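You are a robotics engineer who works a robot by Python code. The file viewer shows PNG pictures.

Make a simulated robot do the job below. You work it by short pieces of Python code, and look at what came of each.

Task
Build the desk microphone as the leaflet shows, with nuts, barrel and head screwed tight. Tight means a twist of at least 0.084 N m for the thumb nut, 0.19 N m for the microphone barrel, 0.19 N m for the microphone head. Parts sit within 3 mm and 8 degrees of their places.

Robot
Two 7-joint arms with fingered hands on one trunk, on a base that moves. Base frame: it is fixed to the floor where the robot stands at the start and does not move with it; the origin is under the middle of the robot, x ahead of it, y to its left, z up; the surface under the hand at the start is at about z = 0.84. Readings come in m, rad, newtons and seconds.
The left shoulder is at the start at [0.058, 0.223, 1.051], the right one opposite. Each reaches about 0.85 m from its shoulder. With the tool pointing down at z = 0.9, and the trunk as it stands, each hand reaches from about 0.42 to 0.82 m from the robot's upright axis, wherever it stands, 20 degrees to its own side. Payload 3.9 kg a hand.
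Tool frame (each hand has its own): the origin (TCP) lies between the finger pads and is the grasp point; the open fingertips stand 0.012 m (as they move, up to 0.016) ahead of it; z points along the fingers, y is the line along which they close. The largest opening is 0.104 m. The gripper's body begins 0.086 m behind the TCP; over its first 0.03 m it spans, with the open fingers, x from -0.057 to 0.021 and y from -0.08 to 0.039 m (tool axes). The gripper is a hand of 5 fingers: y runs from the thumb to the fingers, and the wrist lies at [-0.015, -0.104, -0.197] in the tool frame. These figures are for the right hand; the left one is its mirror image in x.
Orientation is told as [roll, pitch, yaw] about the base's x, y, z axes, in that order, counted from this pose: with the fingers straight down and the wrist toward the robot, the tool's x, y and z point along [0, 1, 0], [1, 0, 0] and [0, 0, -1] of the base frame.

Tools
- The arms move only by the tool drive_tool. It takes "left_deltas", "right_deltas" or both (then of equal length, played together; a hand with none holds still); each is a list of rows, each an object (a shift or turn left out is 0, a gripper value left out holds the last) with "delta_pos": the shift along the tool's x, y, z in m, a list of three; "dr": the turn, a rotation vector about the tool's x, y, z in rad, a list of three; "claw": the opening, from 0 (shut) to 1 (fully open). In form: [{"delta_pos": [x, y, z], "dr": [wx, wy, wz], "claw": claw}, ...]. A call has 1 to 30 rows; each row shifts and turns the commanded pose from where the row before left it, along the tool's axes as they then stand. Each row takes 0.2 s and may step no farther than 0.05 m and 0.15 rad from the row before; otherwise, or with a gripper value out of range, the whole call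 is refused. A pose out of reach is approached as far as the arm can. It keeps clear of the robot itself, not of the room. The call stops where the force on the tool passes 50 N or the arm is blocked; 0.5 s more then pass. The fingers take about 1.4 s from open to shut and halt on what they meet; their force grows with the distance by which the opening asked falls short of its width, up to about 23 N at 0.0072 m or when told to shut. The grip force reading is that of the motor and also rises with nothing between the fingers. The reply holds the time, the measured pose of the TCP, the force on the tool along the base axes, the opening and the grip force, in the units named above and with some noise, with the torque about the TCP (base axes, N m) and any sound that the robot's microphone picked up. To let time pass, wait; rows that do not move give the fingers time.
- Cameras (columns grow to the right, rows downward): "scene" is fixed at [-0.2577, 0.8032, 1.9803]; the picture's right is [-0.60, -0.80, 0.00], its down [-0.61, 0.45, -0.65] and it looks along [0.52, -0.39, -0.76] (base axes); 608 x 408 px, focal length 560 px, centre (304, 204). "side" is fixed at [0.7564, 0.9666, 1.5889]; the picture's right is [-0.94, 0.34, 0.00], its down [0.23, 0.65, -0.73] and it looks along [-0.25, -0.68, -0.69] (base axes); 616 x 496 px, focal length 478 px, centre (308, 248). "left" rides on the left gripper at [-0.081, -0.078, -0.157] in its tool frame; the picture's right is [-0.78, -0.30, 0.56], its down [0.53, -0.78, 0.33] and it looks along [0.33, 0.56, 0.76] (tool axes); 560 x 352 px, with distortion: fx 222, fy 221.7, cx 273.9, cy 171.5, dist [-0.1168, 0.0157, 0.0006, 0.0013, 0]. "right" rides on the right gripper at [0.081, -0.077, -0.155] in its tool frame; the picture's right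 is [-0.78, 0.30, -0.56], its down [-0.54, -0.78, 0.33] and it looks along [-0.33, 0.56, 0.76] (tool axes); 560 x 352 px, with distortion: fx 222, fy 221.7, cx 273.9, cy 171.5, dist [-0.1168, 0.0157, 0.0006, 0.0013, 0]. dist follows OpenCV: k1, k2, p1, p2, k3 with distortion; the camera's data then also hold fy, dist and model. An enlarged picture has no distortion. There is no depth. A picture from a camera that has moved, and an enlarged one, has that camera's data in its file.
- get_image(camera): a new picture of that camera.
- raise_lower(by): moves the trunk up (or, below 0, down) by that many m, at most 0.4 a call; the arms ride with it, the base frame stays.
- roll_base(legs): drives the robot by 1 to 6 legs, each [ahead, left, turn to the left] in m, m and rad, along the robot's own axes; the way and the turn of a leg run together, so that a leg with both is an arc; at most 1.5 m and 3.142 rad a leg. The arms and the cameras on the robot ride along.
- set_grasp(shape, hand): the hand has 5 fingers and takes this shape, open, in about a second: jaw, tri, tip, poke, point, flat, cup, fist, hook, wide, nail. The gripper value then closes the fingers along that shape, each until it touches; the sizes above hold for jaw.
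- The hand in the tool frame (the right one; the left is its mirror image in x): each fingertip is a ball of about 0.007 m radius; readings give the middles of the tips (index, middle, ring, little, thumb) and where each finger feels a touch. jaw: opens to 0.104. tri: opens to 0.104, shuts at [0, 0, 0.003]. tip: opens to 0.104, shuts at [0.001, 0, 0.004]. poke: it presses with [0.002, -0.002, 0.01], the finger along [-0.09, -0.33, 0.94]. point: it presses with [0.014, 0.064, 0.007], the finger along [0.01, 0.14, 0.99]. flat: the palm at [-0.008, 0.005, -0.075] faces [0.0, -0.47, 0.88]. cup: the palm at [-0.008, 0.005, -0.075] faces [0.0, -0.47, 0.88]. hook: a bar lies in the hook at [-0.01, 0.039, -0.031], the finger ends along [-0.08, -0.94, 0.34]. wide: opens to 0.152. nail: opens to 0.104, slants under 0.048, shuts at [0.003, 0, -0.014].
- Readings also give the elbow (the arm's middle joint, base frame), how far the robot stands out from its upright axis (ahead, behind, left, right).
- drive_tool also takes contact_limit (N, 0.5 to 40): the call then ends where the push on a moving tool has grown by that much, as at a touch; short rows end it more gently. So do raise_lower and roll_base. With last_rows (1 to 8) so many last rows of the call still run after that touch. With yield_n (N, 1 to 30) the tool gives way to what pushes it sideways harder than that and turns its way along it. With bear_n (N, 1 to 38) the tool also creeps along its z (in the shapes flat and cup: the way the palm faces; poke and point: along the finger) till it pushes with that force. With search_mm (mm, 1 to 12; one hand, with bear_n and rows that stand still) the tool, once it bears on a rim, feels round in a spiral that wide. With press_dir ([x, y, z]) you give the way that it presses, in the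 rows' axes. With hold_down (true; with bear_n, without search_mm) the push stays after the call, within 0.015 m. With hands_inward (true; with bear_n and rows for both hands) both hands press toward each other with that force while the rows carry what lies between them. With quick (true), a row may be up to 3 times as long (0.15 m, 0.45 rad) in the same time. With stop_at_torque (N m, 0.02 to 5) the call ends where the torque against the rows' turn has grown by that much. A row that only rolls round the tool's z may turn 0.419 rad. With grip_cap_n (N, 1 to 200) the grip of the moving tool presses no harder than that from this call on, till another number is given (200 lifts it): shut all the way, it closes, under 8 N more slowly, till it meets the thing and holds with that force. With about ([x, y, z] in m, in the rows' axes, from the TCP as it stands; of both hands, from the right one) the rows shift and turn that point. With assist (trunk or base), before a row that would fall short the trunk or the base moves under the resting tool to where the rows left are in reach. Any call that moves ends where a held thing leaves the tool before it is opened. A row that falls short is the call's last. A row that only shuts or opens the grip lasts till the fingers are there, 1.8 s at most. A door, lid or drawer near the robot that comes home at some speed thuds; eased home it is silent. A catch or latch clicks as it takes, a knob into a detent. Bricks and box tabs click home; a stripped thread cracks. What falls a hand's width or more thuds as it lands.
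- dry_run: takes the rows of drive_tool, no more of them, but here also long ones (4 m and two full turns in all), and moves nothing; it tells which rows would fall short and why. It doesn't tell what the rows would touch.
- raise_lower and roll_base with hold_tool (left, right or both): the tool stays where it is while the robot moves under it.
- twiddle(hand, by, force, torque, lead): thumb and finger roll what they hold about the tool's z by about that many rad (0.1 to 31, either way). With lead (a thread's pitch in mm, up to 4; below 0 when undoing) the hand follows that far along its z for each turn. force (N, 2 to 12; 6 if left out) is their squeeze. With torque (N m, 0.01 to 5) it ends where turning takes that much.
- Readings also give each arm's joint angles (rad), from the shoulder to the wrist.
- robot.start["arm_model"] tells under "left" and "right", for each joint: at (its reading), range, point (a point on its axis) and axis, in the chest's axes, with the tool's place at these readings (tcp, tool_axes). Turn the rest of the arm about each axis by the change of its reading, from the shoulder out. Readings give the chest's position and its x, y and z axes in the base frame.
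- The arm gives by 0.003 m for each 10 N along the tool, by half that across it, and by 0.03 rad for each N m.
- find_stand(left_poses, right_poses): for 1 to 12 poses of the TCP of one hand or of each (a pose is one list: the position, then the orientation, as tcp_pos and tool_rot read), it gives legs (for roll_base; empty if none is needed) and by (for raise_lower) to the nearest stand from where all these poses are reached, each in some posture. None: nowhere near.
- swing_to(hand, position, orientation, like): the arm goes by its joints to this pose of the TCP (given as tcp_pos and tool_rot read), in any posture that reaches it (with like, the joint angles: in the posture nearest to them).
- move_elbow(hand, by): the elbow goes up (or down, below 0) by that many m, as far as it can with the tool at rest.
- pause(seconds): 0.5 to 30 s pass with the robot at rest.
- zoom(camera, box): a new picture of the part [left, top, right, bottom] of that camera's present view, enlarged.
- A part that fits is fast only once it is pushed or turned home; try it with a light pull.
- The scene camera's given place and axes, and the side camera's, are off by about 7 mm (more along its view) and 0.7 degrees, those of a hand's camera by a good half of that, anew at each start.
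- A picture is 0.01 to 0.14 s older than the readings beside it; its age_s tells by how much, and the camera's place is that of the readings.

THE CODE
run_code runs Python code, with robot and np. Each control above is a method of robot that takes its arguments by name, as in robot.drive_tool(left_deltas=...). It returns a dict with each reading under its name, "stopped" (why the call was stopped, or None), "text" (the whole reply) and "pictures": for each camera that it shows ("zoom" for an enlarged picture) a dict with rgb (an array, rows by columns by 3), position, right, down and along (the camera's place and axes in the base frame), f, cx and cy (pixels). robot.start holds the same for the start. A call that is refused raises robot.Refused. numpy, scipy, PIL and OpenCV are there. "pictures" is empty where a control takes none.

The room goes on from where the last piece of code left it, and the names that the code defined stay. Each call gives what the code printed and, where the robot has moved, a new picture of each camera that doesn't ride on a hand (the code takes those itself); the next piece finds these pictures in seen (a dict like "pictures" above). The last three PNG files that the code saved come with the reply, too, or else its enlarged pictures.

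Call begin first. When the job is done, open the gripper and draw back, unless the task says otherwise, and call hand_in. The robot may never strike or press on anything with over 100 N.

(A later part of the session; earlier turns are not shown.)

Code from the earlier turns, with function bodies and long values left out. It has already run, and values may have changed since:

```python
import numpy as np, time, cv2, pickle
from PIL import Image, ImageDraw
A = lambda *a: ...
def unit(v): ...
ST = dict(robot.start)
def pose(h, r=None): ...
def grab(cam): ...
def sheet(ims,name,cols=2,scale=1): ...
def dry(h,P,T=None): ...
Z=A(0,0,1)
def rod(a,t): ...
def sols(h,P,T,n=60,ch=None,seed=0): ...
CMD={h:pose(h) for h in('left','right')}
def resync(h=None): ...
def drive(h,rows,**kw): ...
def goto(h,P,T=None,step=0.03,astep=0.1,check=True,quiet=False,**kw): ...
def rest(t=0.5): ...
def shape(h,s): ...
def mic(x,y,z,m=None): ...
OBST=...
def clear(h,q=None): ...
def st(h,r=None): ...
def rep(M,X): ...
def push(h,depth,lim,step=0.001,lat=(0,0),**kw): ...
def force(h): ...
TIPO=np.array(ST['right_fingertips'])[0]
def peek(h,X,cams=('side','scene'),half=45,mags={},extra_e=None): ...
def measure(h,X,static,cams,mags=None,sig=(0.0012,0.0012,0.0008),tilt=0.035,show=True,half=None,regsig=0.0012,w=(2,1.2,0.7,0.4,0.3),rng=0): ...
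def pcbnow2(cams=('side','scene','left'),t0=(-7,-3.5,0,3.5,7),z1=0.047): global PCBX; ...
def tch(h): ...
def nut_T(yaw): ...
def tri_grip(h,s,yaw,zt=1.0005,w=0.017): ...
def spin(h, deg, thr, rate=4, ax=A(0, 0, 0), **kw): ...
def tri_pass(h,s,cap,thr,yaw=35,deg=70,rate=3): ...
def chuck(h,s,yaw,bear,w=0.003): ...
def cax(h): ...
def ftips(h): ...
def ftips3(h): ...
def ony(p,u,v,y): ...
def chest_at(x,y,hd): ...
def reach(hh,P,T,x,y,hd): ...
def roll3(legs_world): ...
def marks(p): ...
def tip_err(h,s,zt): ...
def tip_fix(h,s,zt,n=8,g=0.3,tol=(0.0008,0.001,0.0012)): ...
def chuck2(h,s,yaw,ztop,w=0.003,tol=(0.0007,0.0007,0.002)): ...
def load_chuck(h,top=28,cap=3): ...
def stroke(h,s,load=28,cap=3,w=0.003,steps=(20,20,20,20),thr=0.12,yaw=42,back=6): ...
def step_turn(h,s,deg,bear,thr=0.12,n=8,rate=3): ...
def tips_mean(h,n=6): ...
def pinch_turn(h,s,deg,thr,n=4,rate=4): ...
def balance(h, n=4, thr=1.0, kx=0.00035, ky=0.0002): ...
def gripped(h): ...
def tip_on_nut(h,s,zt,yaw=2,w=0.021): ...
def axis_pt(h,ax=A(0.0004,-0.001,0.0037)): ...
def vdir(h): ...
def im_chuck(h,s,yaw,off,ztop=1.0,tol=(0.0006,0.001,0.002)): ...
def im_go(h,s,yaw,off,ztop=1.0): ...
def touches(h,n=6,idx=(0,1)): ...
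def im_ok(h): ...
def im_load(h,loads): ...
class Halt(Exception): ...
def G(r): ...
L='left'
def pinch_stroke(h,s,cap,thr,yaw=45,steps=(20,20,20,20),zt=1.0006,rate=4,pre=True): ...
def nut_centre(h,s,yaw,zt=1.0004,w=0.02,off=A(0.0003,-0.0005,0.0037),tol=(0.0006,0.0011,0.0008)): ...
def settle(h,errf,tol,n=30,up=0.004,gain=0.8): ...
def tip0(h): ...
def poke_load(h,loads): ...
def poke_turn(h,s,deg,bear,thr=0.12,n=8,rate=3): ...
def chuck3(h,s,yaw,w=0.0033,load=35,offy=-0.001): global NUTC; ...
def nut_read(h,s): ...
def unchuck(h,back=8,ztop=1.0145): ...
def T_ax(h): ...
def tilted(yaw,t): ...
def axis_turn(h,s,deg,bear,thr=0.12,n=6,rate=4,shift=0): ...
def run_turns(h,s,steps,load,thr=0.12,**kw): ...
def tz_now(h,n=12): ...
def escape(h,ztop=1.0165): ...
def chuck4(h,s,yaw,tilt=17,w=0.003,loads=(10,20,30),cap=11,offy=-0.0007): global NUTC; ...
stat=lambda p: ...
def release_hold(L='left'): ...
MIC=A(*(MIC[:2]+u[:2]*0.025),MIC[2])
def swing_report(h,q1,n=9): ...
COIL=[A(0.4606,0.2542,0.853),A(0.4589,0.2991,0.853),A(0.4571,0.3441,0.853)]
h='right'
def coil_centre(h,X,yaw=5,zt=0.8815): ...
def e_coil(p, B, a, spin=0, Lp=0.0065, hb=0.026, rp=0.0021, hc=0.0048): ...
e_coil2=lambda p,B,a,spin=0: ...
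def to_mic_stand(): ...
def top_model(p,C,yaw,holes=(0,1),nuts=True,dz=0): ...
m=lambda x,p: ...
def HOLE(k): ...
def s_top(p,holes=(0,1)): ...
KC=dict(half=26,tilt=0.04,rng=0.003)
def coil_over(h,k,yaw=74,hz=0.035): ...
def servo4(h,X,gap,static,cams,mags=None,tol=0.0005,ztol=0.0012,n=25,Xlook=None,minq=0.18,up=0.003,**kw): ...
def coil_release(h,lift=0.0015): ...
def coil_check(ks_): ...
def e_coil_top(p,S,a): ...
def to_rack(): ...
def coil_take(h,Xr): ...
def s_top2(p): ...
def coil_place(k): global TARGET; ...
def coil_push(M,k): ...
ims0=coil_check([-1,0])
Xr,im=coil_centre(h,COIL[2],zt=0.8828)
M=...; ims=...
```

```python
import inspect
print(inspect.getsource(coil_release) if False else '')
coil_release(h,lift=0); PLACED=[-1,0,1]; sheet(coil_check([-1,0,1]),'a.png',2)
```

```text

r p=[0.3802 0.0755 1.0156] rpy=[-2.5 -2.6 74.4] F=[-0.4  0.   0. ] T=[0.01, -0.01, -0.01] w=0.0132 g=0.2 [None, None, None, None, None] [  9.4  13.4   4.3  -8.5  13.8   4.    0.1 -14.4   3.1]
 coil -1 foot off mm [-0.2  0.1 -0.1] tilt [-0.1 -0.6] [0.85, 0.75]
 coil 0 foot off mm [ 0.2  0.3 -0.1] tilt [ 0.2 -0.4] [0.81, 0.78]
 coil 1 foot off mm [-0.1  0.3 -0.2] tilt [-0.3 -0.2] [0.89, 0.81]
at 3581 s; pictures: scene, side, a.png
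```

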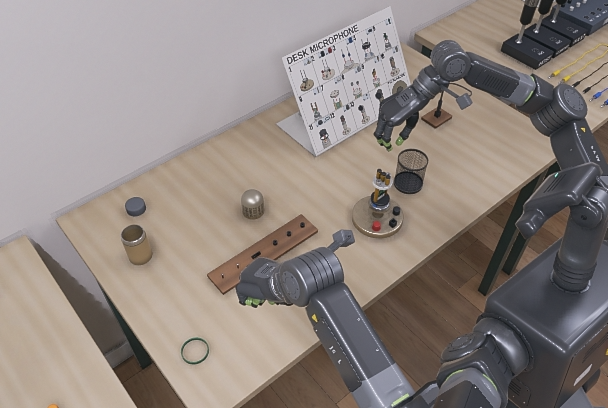

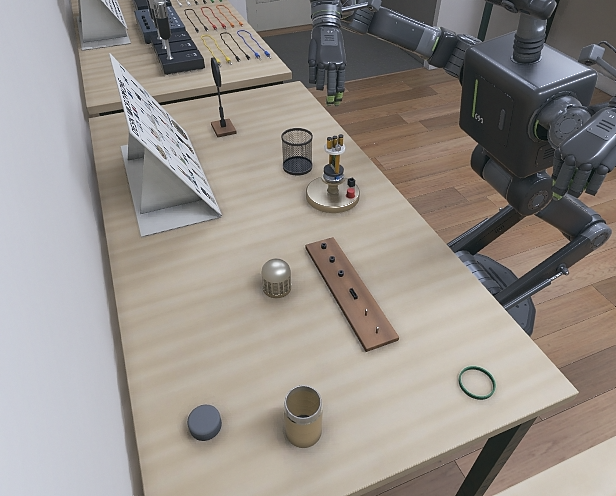

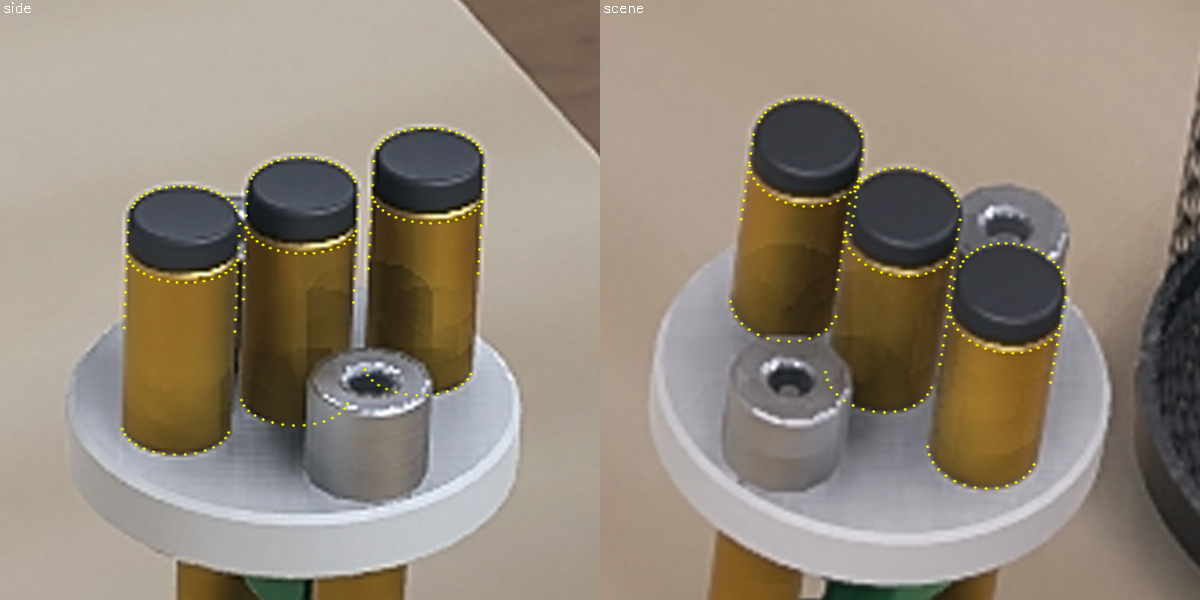

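```python
import types,os
fs={k:v for k,v in list(globals().items()) if isinstance(v,types.FunctionType)}
out=[]
for k,v in fs.items():
    try: out.append(k+str(inspect.signature(v)))
    except Exception as e: out.append(k)
s='; '.join(out); print(len(s)); print(s[:7500])
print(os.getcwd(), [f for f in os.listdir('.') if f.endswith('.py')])
```

```text
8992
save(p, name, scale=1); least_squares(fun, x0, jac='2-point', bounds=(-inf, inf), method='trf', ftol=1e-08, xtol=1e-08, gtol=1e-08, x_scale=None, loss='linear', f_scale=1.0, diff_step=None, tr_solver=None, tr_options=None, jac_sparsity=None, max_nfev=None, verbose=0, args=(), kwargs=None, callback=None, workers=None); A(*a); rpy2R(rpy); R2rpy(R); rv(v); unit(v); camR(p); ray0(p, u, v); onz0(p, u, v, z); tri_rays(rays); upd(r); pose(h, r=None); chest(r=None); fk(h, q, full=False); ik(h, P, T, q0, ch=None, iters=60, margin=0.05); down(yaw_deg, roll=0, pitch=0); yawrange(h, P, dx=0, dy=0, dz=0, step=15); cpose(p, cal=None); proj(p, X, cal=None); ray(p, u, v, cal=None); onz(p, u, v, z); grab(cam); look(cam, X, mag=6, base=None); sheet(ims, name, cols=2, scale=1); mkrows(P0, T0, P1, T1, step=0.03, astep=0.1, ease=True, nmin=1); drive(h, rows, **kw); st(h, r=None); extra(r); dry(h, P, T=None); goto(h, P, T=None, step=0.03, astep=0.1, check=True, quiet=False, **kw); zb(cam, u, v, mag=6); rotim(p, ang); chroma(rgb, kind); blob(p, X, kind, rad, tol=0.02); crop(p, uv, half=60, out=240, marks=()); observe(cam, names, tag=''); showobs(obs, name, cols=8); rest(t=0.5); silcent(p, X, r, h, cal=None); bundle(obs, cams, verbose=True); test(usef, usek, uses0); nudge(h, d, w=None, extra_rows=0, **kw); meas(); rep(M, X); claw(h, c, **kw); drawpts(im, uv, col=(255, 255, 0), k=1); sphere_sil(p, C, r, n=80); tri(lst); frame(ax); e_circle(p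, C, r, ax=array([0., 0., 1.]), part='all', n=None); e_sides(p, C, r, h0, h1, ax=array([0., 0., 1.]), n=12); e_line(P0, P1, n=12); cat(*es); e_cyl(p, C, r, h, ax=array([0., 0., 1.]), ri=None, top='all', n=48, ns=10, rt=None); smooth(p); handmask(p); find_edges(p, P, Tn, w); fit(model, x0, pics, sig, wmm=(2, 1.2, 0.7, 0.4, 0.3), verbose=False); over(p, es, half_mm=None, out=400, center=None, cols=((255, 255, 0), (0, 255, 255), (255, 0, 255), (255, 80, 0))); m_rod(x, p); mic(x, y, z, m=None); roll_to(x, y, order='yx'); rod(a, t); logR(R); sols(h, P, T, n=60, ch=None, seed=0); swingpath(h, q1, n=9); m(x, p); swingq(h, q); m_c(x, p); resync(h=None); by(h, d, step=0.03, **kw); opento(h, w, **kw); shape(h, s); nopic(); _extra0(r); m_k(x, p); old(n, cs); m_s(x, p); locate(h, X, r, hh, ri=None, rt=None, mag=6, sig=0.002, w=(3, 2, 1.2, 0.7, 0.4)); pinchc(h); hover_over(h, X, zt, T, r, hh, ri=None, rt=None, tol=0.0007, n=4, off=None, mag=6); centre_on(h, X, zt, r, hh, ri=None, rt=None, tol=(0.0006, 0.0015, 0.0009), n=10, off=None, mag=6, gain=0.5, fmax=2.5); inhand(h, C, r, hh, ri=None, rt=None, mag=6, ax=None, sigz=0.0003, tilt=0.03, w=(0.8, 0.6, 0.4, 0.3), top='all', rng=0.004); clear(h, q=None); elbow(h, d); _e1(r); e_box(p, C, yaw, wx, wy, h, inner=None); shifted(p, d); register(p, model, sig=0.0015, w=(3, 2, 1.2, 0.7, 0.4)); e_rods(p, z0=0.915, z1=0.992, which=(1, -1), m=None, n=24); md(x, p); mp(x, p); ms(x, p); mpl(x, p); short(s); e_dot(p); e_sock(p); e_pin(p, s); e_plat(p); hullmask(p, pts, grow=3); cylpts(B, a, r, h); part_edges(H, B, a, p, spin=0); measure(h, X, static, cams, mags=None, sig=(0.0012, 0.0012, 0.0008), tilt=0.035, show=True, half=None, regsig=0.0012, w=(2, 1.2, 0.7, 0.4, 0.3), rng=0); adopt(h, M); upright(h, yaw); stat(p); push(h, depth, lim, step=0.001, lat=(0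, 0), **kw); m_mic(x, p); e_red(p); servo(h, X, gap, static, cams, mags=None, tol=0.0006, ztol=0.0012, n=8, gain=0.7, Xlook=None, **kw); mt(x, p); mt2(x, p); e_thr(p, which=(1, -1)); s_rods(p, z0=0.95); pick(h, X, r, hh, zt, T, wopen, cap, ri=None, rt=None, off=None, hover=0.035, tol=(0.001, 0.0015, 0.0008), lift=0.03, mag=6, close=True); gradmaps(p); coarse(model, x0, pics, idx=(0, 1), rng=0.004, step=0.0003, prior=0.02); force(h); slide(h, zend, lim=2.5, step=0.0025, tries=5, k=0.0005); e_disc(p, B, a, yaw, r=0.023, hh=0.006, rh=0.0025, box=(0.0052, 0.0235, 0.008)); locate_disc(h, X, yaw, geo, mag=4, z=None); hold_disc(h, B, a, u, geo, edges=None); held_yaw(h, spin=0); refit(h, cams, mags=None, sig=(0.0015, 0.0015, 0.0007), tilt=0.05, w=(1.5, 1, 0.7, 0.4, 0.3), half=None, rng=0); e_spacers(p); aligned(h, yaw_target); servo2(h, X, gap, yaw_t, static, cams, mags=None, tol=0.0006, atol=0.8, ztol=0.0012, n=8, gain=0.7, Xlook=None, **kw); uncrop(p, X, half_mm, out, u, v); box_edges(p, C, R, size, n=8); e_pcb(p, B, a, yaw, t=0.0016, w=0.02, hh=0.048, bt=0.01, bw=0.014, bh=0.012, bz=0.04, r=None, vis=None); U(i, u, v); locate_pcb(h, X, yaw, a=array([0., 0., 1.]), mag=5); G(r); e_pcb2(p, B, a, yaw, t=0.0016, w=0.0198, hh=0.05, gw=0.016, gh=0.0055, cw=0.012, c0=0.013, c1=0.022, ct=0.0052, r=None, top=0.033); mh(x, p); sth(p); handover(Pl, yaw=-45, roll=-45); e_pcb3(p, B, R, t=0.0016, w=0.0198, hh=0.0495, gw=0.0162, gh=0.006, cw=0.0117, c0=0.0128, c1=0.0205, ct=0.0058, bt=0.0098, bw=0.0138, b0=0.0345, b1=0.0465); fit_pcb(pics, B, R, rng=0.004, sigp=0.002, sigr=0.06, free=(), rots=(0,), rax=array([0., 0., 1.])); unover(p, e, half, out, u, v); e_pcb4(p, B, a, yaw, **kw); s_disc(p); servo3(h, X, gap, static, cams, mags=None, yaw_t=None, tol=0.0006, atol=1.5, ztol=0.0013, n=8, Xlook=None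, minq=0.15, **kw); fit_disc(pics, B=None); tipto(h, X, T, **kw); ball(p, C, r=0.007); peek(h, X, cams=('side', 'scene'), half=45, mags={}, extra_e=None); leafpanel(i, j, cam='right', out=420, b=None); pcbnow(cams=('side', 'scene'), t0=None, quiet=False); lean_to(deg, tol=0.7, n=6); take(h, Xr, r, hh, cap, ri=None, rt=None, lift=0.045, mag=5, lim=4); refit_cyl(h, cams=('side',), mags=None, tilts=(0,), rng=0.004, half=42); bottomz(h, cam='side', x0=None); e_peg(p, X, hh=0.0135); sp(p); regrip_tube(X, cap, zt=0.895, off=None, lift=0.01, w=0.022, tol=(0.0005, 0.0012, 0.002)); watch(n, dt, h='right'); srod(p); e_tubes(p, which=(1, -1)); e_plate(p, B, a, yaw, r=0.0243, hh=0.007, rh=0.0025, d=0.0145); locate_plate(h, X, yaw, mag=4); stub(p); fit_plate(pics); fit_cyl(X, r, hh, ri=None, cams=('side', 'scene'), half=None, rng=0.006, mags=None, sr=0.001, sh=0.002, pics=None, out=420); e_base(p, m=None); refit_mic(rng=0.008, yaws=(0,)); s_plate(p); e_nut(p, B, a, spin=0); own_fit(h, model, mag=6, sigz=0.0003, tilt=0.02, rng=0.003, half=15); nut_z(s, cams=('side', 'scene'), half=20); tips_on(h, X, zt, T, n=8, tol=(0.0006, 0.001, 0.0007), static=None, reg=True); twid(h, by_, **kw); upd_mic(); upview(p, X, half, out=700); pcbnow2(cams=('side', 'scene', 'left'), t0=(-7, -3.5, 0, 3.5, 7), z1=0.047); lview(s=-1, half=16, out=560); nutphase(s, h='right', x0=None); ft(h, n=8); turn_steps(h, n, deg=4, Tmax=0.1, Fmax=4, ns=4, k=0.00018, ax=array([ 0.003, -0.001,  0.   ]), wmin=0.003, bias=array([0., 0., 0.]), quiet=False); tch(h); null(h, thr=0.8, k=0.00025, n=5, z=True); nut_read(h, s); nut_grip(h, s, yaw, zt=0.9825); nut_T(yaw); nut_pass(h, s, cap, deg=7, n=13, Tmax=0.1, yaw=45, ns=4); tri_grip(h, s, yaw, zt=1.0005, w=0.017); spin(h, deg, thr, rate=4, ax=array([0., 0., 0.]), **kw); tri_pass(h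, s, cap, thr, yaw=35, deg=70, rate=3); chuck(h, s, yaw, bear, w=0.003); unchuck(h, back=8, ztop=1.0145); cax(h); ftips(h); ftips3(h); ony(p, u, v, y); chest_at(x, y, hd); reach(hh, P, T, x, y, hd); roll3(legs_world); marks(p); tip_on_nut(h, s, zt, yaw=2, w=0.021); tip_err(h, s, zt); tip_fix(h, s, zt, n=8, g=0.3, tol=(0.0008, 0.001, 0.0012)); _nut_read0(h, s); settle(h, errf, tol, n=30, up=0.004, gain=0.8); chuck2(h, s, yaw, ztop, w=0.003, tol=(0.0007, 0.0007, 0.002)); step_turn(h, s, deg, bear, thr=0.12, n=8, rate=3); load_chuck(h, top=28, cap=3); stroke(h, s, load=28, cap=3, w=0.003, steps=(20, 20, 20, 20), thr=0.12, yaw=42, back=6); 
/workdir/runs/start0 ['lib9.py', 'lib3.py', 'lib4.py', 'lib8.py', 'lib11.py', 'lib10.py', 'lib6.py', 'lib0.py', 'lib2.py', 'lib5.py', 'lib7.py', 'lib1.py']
at 3581 s; pictures: none, as the robot has not moved
```

```python
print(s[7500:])
import re
src={f:open(f).read() for f in os.listdir('.') if f.startswith('lib')}
def show(name):
    for f in sorted(src,key=lambda x:-int(x[3:-3])):
        m_=re.search(r'^def %s\(.*?(?=^\S)'%name, src[f]+'\nx', re.S|re.M)
        if m_: print('#',f); print(m_.group(0)); return
    print('no source',name)
for n_ in ['pcbnow2','tipto','lean_to','peek','push','spin','goto','fit_cyl']: show(n_)
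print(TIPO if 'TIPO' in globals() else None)
sheet(pcbnow2(('side','scene')),'a.png',2); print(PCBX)
```

```text
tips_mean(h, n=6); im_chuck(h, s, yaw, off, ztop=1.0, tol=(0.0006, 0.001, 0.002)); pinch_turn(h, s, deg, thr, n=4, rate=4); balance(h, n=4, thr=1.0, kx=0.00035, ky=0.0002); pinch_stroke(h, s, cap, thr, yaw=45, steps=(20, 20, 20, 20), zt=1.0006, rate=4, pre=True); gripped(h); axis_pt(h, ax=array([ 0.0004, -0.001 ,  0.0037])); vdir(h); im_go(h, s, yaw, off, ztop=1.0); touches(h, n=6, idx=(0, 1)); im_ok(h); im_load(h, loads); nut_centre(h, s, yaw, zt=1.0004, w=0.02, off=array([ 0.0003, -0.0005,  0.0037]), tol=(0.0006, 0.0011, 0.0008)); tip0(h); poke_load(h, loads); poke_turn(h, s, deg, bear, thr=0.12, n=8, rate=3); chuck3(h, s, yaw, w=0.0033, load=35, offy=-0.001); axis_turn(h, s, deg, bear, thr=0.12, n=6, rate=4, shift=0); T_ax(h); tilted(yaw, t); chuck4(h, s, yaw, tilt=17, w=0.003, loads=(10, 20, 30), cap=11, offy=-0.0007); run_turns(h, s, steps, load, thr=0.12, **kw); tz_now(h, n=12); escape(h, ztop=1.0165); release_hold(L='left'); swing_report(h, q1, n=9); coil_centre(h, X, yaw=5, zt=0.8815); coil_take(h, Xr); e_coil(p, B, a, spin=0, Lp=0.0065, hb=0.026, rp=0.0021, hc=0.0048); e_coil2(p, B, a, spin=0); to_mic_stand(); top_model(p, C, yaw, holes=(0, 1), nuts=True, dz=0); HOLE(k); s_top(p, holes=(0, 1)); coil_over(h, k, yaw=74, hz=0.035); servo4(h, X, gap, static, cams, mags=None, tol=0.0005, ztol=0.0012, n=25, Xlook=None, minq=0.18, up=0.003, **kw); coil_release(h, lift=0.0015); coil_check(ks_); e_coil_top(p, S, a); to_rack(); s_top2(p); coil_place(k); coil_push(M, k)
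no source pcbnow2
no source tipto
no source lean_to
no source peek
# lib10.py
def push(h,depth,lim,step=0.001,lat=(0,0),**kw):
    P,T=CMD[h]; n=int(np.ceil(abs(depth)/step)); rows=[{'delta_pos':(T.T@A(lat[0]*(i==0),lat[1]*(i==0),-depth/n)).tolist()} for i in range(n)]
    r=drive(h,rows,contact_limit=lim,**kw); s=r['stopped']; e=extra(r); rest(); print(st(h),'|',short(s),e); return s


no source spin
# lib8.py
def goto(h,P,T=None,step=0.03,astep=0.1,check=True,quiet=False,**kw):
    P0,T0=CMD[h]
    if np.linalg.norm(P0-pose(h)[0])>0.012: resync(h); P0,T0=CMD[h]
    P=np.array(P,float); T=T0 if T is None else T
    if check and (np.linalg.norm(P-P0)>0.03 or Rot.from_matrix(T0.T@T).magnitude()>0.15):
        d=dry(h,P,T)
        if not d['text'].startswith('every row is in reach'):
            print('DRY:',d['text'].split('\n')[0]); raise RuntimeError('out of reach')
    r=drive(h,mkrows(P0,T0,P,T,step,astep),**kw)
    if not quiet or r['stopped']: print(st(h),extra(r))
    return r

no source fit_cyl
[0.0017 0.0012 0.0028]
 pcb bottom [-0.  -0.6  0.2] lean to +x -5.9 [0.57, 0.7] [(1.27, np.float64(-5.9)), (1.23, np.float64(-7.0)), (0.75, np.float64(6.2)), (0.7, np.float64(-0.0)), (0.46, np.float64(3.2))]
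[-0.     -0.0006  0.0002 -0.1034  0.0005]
at 3581 s; pictures: a.png
```

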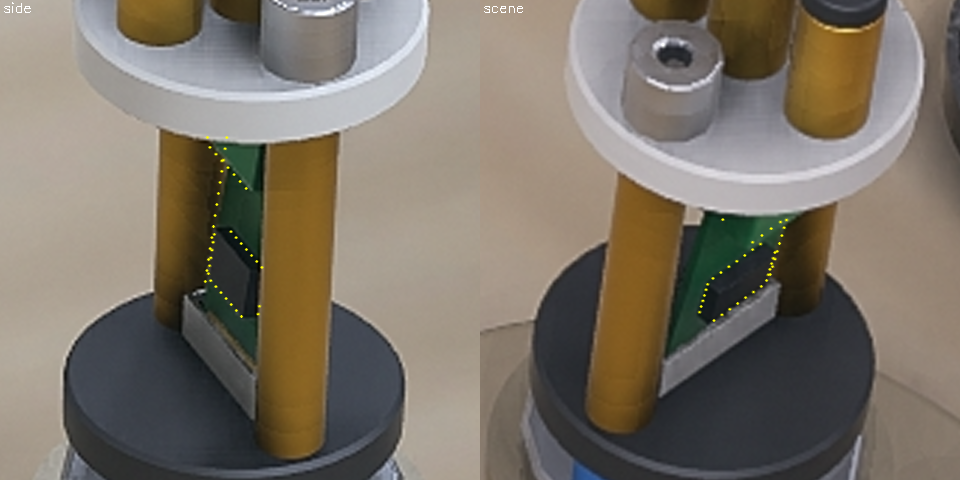

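```python
for n_ in ['clear','dry','sols','swingq','settle','G','shape','drive']: show(n_)
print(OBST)
def pokeT(psi,th,roll):
    f=A(np.cos(np.radians(psi))*np.cos(np.radians(th)),np.sin(np.radians(psi))*np.cos(np.radians(th)),-np.sin(np.radians(th)))
    ft_=unit(A(-0.09,-0.33,0.94)); xt=unit(A(1,0,0)-ft_*ft_[0]); yt=np.cross(ft_,xt)
    u=unit(Z-f*f[2]); u=rod(f,np.radians(roll))@u; v=np.cross(f,u)
    return np.c_[u,v,f]@np.c_[xt,yt,ft_].T
print(st(h)); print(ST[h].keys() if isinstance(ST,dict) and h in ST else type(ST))
for psi in (15,35,55):
  for roll in (-60,-30,0,30):
    T=pokeT(psi,26,roll); Pb=mic(-0.022,0,0.965); P=Pb-T@TIPO
    w=P+T@A(-0.015,-0.104,-0.197)
    d=dry(h,P+A(-0.05,-0.03,0.04),T)
    print(psi,roll,'wrist',w.round(3),'y',T[:,1].round(2),d['text'].split('\n')[0][:110])
```

```text
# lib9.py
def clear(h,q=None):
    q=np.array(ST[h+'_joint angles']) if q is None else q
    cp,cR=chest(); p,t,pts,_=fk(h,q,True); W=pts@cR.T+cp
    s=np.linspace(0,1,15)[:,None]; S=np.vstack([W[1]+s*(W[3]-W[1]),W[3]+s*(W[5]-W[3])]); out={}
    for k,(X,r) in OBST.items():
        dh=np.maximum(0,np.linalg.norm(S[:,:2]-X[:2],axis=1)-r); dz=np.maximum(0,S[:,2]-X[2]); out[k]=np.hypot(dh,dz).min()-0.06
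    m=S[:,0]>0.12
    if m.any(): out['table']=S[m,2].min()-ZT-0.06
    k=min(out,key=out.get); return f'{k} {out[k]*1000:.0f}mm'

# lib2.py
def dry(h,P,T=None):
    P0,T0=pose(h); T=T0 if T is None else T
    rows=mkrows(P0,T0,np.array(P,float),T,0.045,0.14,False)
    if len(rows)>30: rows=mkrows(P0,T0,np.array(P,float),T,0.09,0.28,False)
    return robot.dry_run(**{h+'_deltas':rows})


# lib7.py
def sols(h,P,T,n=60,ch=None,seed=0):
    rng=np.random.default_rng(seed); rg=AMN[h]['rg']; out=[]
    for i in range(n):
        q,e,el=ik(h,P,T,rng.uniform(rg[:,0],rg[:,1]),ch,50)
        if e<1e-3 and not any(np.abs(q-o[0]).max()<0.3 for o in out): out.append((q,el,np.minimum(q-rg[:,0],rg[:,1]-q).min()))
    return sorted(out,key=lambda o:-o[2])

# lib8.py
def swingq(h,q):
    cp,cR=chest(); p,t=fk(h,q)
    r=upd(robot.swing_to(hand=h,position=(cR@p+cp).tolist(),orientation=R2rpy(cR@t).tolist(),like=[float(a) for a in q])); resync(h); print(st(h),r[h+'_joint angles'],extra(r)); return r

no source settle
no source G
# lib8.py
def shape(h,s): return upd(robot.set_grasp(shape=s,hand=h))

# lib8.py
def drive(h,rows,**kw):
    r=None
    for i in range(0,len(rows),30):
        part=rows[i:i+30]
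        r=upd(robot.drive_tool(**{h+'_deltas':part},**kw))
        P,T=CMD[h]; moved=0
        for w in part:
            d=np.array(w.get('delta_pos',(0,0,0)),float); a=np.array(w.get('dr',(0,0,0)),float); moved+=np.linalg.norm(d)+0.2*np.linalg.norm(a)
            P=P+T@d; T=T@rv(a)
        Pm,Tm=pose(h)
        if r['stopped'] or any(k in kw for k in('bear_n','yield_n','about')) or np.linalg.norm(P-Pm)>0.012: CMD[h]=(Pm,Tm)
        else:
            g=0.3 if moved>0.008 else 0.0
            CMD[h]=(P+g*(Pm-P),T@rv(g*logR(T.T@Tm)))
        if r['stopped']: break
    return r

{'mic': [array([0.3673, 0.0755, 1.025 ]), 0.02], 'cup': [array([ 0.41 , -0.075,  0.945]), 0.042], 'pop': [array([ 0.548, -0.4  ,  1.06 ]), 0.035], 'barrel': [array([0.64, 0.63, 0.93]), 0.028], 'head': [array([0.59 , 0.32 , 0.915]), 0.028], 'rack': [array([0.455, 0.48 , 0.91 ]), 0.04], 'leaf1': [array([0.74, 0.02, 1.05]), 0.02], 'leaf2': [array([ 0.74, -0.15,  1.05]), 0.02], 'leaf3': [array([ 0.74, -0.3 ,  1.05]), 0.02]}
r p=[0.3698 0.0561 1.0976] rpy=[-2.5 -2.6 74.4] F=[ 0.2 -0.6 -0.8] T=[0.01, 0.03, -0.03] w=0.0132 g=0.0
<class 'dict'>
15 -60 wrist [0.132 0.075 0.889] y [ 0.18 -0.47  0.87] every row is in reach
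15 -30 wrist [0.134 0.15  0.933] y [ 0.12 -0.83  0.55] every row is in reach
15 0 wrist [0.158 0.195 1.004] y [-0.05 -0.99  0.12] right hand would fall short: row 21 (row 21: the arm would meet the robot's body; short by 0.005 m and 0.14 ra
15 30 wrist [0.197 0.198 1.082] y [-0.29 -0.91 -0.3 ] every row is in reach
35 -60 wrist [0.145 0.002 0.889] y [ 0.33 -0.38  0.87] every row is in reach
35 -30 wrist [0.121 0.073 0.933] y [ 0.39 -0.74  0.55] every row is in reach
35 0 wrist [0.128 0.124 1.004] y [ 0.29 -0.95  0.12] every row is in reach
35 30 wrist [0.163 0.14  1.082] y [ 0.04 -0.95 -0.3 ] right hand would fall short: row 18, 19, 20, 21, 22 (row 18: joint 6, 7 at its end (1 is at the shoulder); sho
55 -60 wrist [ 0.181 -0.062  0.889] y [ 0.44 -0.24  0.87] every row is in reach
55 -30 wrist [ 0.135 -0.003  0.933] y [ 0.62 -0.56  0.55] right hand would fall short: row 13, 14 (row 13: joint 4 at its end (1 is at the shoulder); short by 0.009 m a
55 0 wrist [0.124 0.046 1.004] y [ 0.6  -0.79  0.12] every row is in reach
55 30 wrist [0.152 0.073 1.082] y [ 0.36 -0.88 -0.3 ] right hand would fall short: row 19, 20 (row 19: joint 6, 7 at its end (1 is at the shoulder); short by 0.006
at 3581 s; pictures: scene, side
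```

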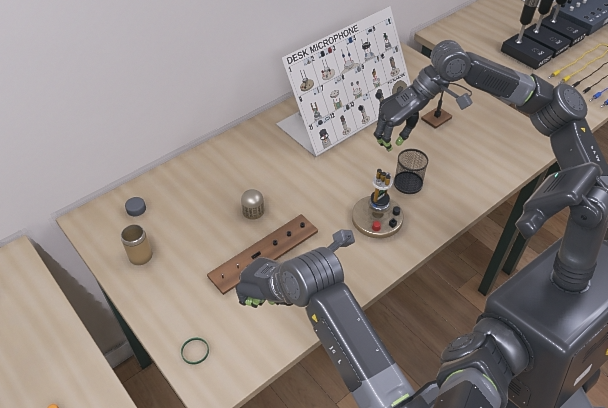

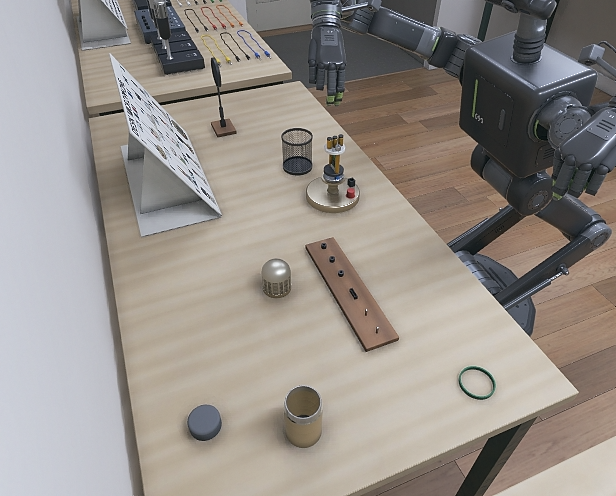

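```python
TP=pokeT(50,26,0)
for P in (mic(-0.022,0,0.965),mic(-0.07,-0.05,1.0)):
    print([(o[0].round(2).tolist(),np.round(o[1],2).tolist(),round(o[2],2)) for o in sols(h,P-TP@TIPO,TP,n=30)][:3])
print(ST['right_joint angles'])
G(goto(h,A(0.30,0.0,1.12)))
shape(h,'poke'); resync(h)
print(dry(h,A(0.29,0.01,1.08),TP)['text'].split('\n')[0])
```

```text
[([1.05, 0.21, -1.15, 2.22, -0.45, -1.94, 2.31], [0.15, -0.19, 0.85], np.float64(0.07)), ([0.38, -0.35, -0.65, 2.22, 2.23, 1.32, -1.55], [-0.03, -0.02, 0.76], np.float64(0.05)), ([1.99, 0.23, -1.95, 2.22, -2.72, 1.96, 0.23], [0.21, -0.2, 1.12], np.float64(0.05))]
[]
[2.096, 0.454, -1.344, 1.326, 1.991, -1.339, -0.323]
r p=[0.2989 0.0004 1.123 ] rpy=[-2.5 -2.5 74.3] F=[ 0.2 -0.4  0.1] T=[0.03, -0.01, -0.03] w=0.0132 g=0.1 
right hand would fall short: row 14, 15, 16, 17, 18 (row 14: joint 4 at its end (1 is at the shoulder); short by 0.003 m and 0.105 rad; another posture of the arm reaches the last pose; with assist the robot looks for a place from which the rows are in reach)
at 3584 s; pictures: scene, side
```

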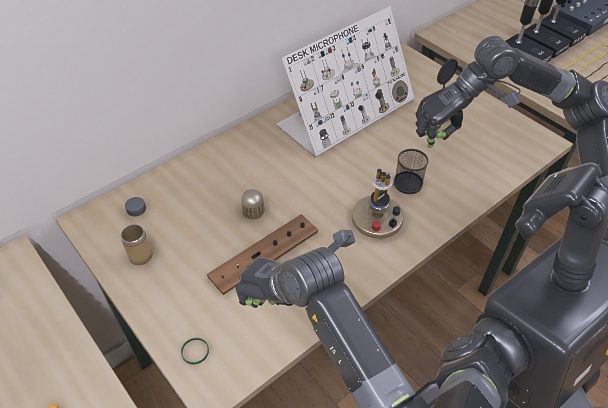

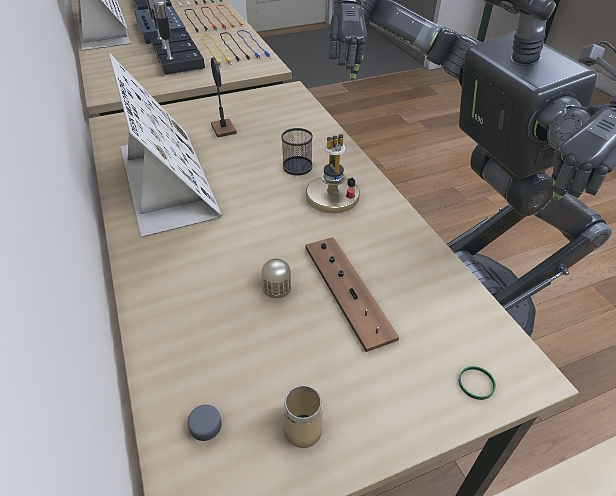

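```python
r=roll3([(-0.32,0.078,None)]); resync()
print(st(h)); print(st(L))
for P in (mic(-0.022,0,0.965),mic(-0.07,-0.05,1.0)):
    print([(o[0].round(2).tolist(),np.round(o[1],2).tolist(),round(o[2],2)) for o in sols(h,P-TP@TIPO,TP,n=30)][:4])
print(dry(h,A(0.27,0.0,1.08),TP)['text'].split('\n')[0])
```

```text
base [-0.3195, 0.077, 0.007] None 
r p=[0.1472 0.001  1.122 ] rpy=[-2.5 -2.5 74.3] F=[-0.3 -0.1 -0.1] T=[-0.02, 0.0, 0.02] w=0.0001 g=0.0
l p=[0.0246 0.5383 1.1311] rpy=[ 0.   0.  11.7] F=[-0.  -0.2 -0.1] T=[-0.01, -0.01, 0.0] w=0.0001 g=0.0
[([1.36, 0.28, -1.25, 1.73, -0.12, -1.55, 2.58], [0.04, -0.22, 0.94], np.float64(0.43)), ([0.9, -0.05, -0.65, 1.73, 2.6, 1.34, -1.15], [-0.03, -0.12, 0.82], np.float64(0.27)), ([1.71, 0.32, -1.67, 1.73, 0.15, -1.54, 2.94], [0.06, -0.23, 1.04], np.float64(0.07)), ([1.95, 0.26, -1.96, 1.73, -2.81, 1.48, 0.04], [0.06, -0.21, 1.11], np.float64(0.05))]
[([1.18, 0.36, -0.96, 2.0, -0.18, -1.63, 2.3], [0.01, -0.24, 0.89], np.float64(0.37)), ([1.46, 0.48, -1.28, 2.0, 0.02, -1.66, 2.6], [0.03, -0.28, 0.97], np.float64(0.35)), ([0.84, -0.0, -0.54, 2.0, 2.67, 1.46, -1.34], [-0.04, -0.13, 0.8], np.float64(0.19)), ([2.05, 0.45, -1.95, 2.0, -2.78, 1.55, 0.02], [0.03, -0.27, 1.13], np.float64(0.09))]
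every row is in reach
at 3587 s; pictures: scene, side
```

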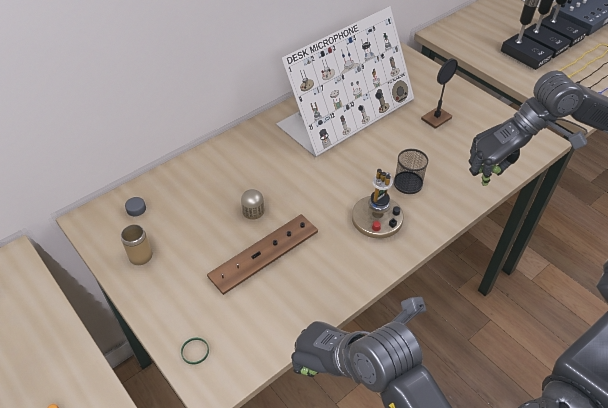

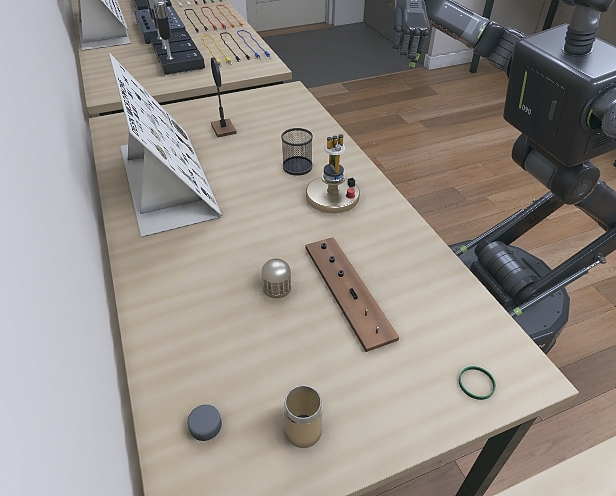

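```python
G(goto(h,A(0.25,0.0,1.08),TP)); print(ST['right_joint angles'],clear(h))
Pb=mic(-0.06,-0.04,0.99)
G(goto(h,Pb-TP@TIPO,TP,step=0.015)); print(ST['right_joint angles'],clear(h))
p=grab('right'); Image.fromarray(p['rgb']).save('b.png')
sheet(peek(h,mic(-0.02,0,0.96),('side','scene'),half=80),'a.png',2)
```

```text
r p=[ 0.2501 -0.0011  1.0797] rpy=[ 70.   -6.5 -58.2] F=[-0.2  0.8  0. ] T=[0.01, 0.01, 0.01] w=0.0001 g=0.0 
[1.789, 0.583, -1.37, 2.178, 0.34, -1.787, 2.712] mic 282mm
r p=[0.3076 0.0305 0.9894] rpy=[ 70.5  -6.8 -58.2] F=[-0.1  0.3 -0.8] T=[-0.02, -0.02, 0.01] w=0.0001 g=0.1 
[1.51, 0.463, -1.37, 1.957, 0.026, -1.637, 2.683] mic 206mm
at 3595 s; pictures: scene, side, b.png, a.png
```

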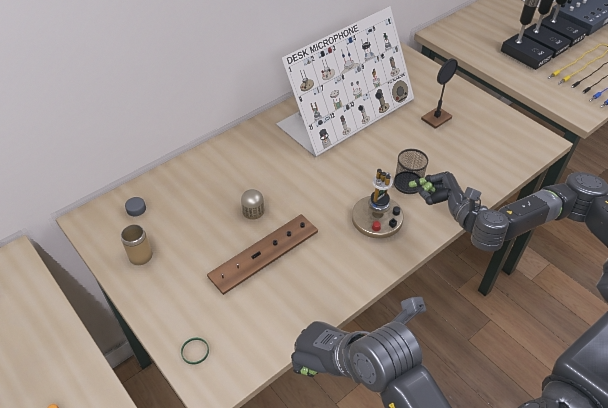

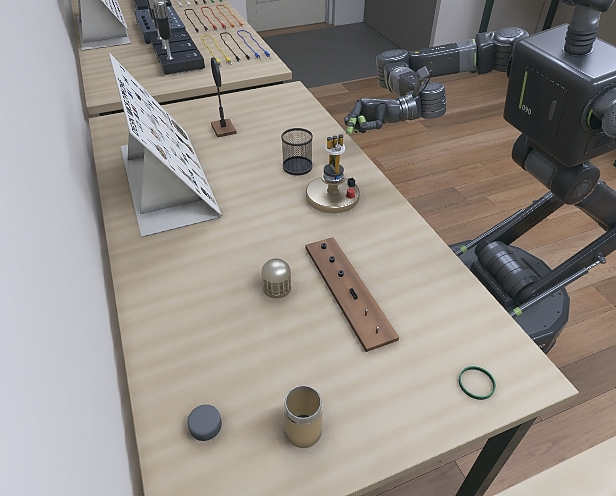

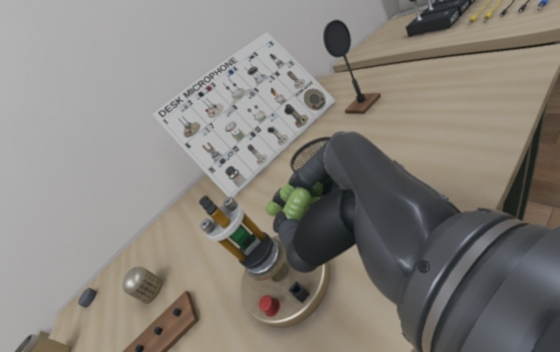

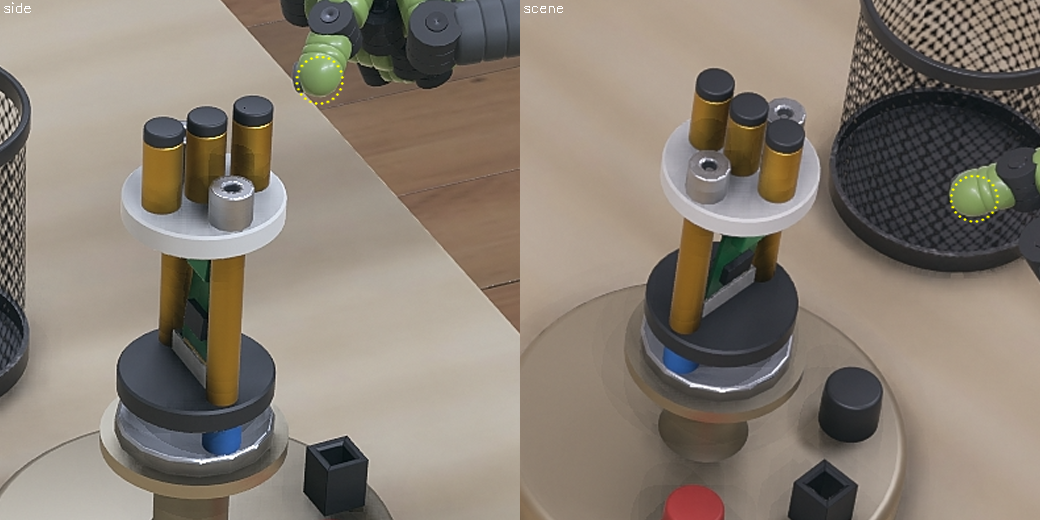

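```python
def ballto(X,**kw): return G(goto(h,X-TP@TIPO,TP,**kw))
ballto(mic(-0.05,-0.022,0.970),step=0.008,contact_limit=2)
ballto(mic(-0.034,-0.004,0.9665),step=0.004,contact_limit=1.5); rest()
def balllocal():
    P,T=pose(h); X=P+T@TIPO; d=X-A(MIC[0],MIC[1],0); return rod(Z,-MIC[2])@d
print(balllocal().round(4))
ims=peek(h,mic(-0.015,0,0.962),('side','scene','right'),half=45)
sheet(ims+pcbnow2(('side','scene','right')),'a.png',3)
```

```text
r p=[0.3143 0.0493 0.969 ] rpy=[ 70.5  -6.8 -58.2] F=[ 0.5 -0.4  0.3] T=[0.01, -0.01, -0.01] w=0.0001 g=0.1 
r p=[0.3307 0.0667 0.9651] rpy=[ 70.5  -6.8 -58.2] F=[ 0.2 -0.2 -0.5] T=[-0.01, -0.01, 0.0] w=0.0001 g=0.1 
[-0.0337 -0.0054  0.9658]
 pcb bottom [ 0.1 -0.2  0.2] lean to +x -6.9 [0.6, 0.78, 0.46] [(1.84, np.float64(-6.9)), (1.55, np.float64(-5.5)), (1.1, np.float64(-0.1)), (0.96, np.float64(6.1)), (0.88, np.float64(3.0))]
at 3599 s; pictures: scene, side, a.png
```

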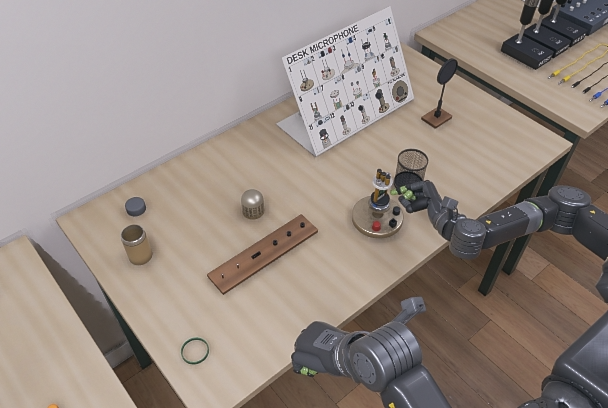

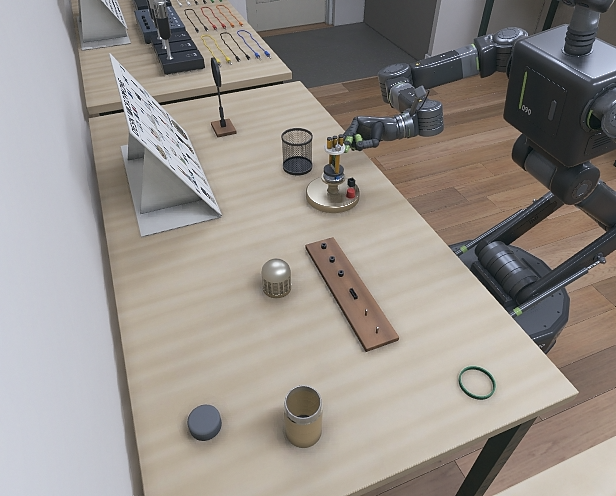

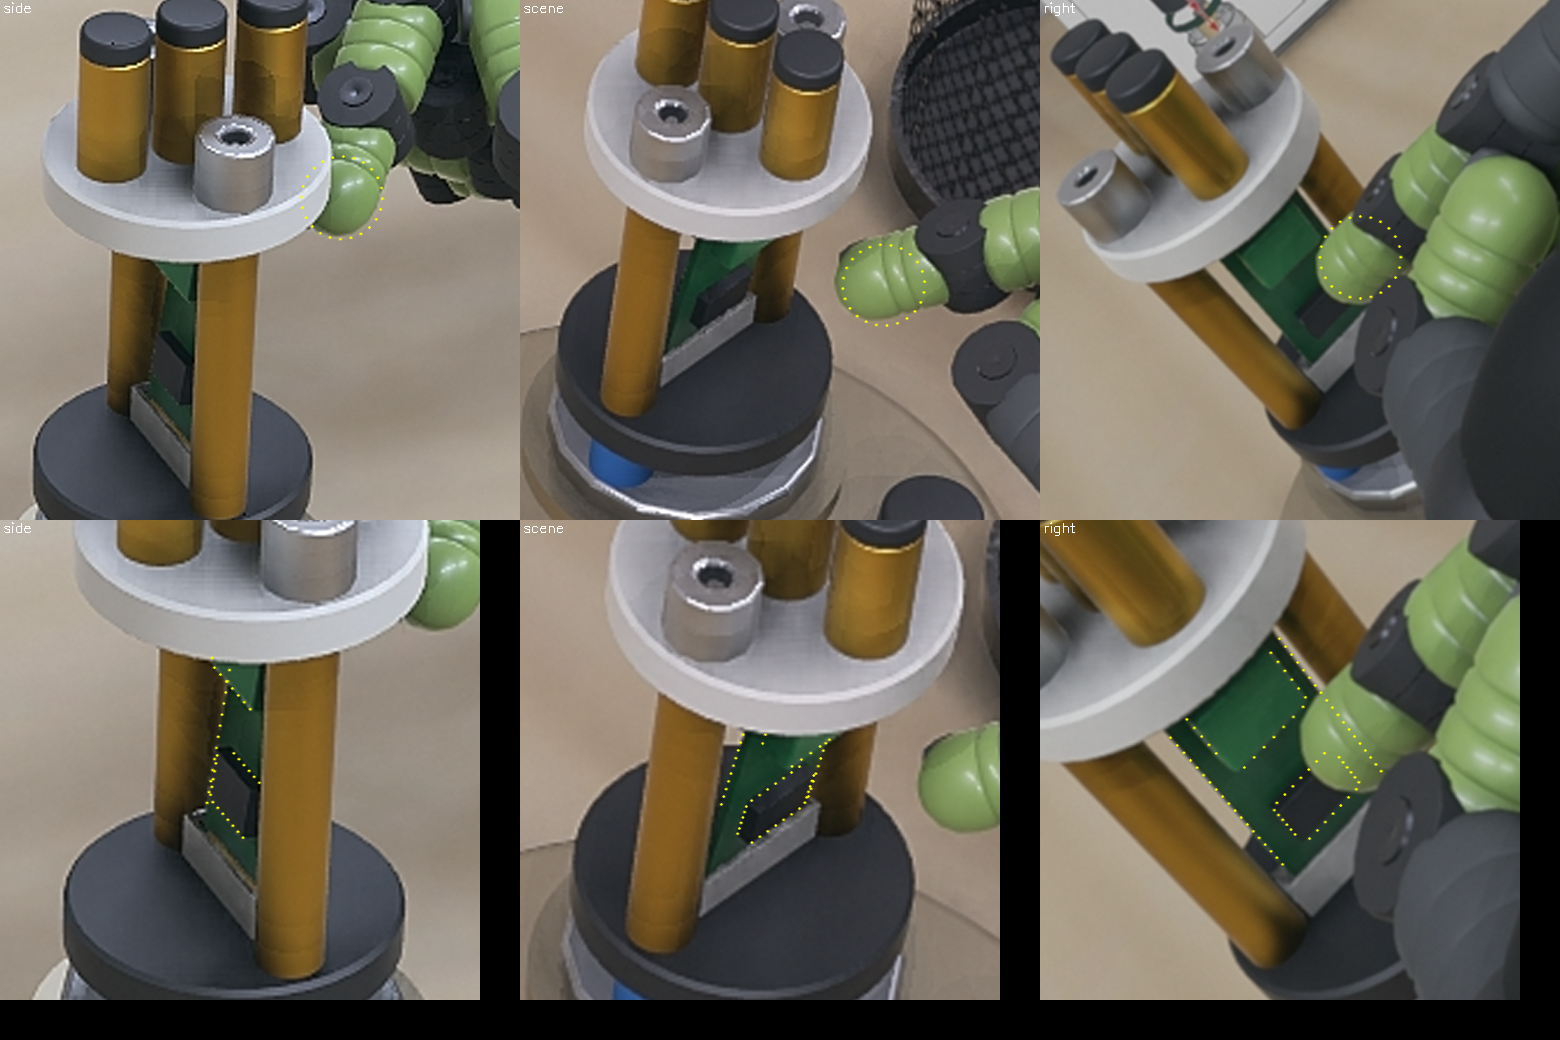

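```python
ex=rod(Z,MIC[2])@A(1,0,0); ey=rod(Z,MIC[2])@A(0,1,0)
ballto(mic(-0.027,-0.001,0.9652),step=0.002,contact_limit=1.5); rest(); print(balllocal().round(4))
def pstep(dx):
    b=balllocal(); d=ex*dx+ey*np.clip(-0.001-b[1],-0.0005,0.0005)*0.5+Z*np.clip(0.9652-b[2],-0.0006,0.0006)*0.5
    P,T=CMD[h]; G(drive(h,[{'delta_pos':(T.T@d/3).tolist()}]*3+[{}],contact_limit=1.5)); rest()
    print('ball',(balllocal()*1000).round(1),'F',force(h).round(1),end=' ')
    return pcbnow2(('side','scene','right'),t0=(np.degrees(PCBX[3]),np.degrees(PCBX[3])+2,np.degrees(PCBX[3])+4))
for i in range(8):
    ims=pstep(0.001)
    if np.degrees(PCBX[3])>-5: break
sheet(ims,'a.png',3)
```

```text
r p=[0.3361 0.0722 0.9651] rpy=[ 70.2  -6.4 -58.2] F=[ 0.5  0.  -0.4] T=[-0.03, 0.02, 0.0] w=0.0001 g=0.1 
[-0.0278 -0.0004  0.9662]
ball [-25.6  -1.4 965.7] F [0.4 0.  0.2]  pcb bottom [ 0.1 -0.2  0.1] lean to +x -7.1 [0.51, 0.77, 0.31] [(1.59, np.float64(-7.1)), (1.45, np.float64(-6.7)), (1.33, np.float64(-4.5))]
ball [-24.7  -1.6 964.5] F [ 0.1  0.  -0.3]  pcb bottom [ 0.4 -0.6  0. ] lean to +x -7.4 [0.48, 0.76, 0.27] [(1.51, np.float64(-7.4)), (1.51, np.float64(-6.8)), (1.5, np.float64(-5.5))]
ball [-24.2  -1.2 964.2] F [ 0.   0.4 -0.2]  pcb bottom [ 0.  -0.6  0.2] lean to +x -6.0 [0.6, 0.68, 0.29] [(1.57, np.float64(-6.0)), (1.49, np.float64(-6.9)), (1.48, np.float64(-7.5))]
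ball [-22.6  -1.1 964.8] F [-0.  -0.   0.1]  pcb bottom [ 0.1 -0.5  0.2] lean to +x -6.4 [0.63, 0.69, 0.28] [(1.6, np.float64(-6.4)), (1.54, np.float64(-7.3)), (1.43, np.float64(-3.9))]
ball [-21.3  -1.  966.6] F [ 0.1 -0.1  0. ]  pcb bottom [ 0.2 -0.3  0.1] lean to +x -7.2 [0.56, 0.74, 0.24] [(1.54, np.float64(-7.2)), (1.45, np.float64(-6.4)), (1.3, np.float64(-4.2))]
ball [-20.1   0.3 965.3] F [-0.2  0.2  0.2]  pcb bottom [ 0.  -0.4  0.2] lean to +x -5.1 [0.58, 0.59, 0.25] [(1.42, np.float64(-5.1)), (1.37, np.float64(-6.1)), (1.34, np.float64(-6.5))]
ball [-20.1  -0.9 965.6] F [ 0.3  0.1 -0.2]  pcb bottom [ 0.  -0.1  0.1] lean to +x -4.2 [0.55, 0.52, 0.28] [(1.35, np.float64(-4.2)), (1.25, np.float64(-4.5)), (1.19, np.float64(-1.4))]
at 3612 s; pictures: scene, side, a.png
```

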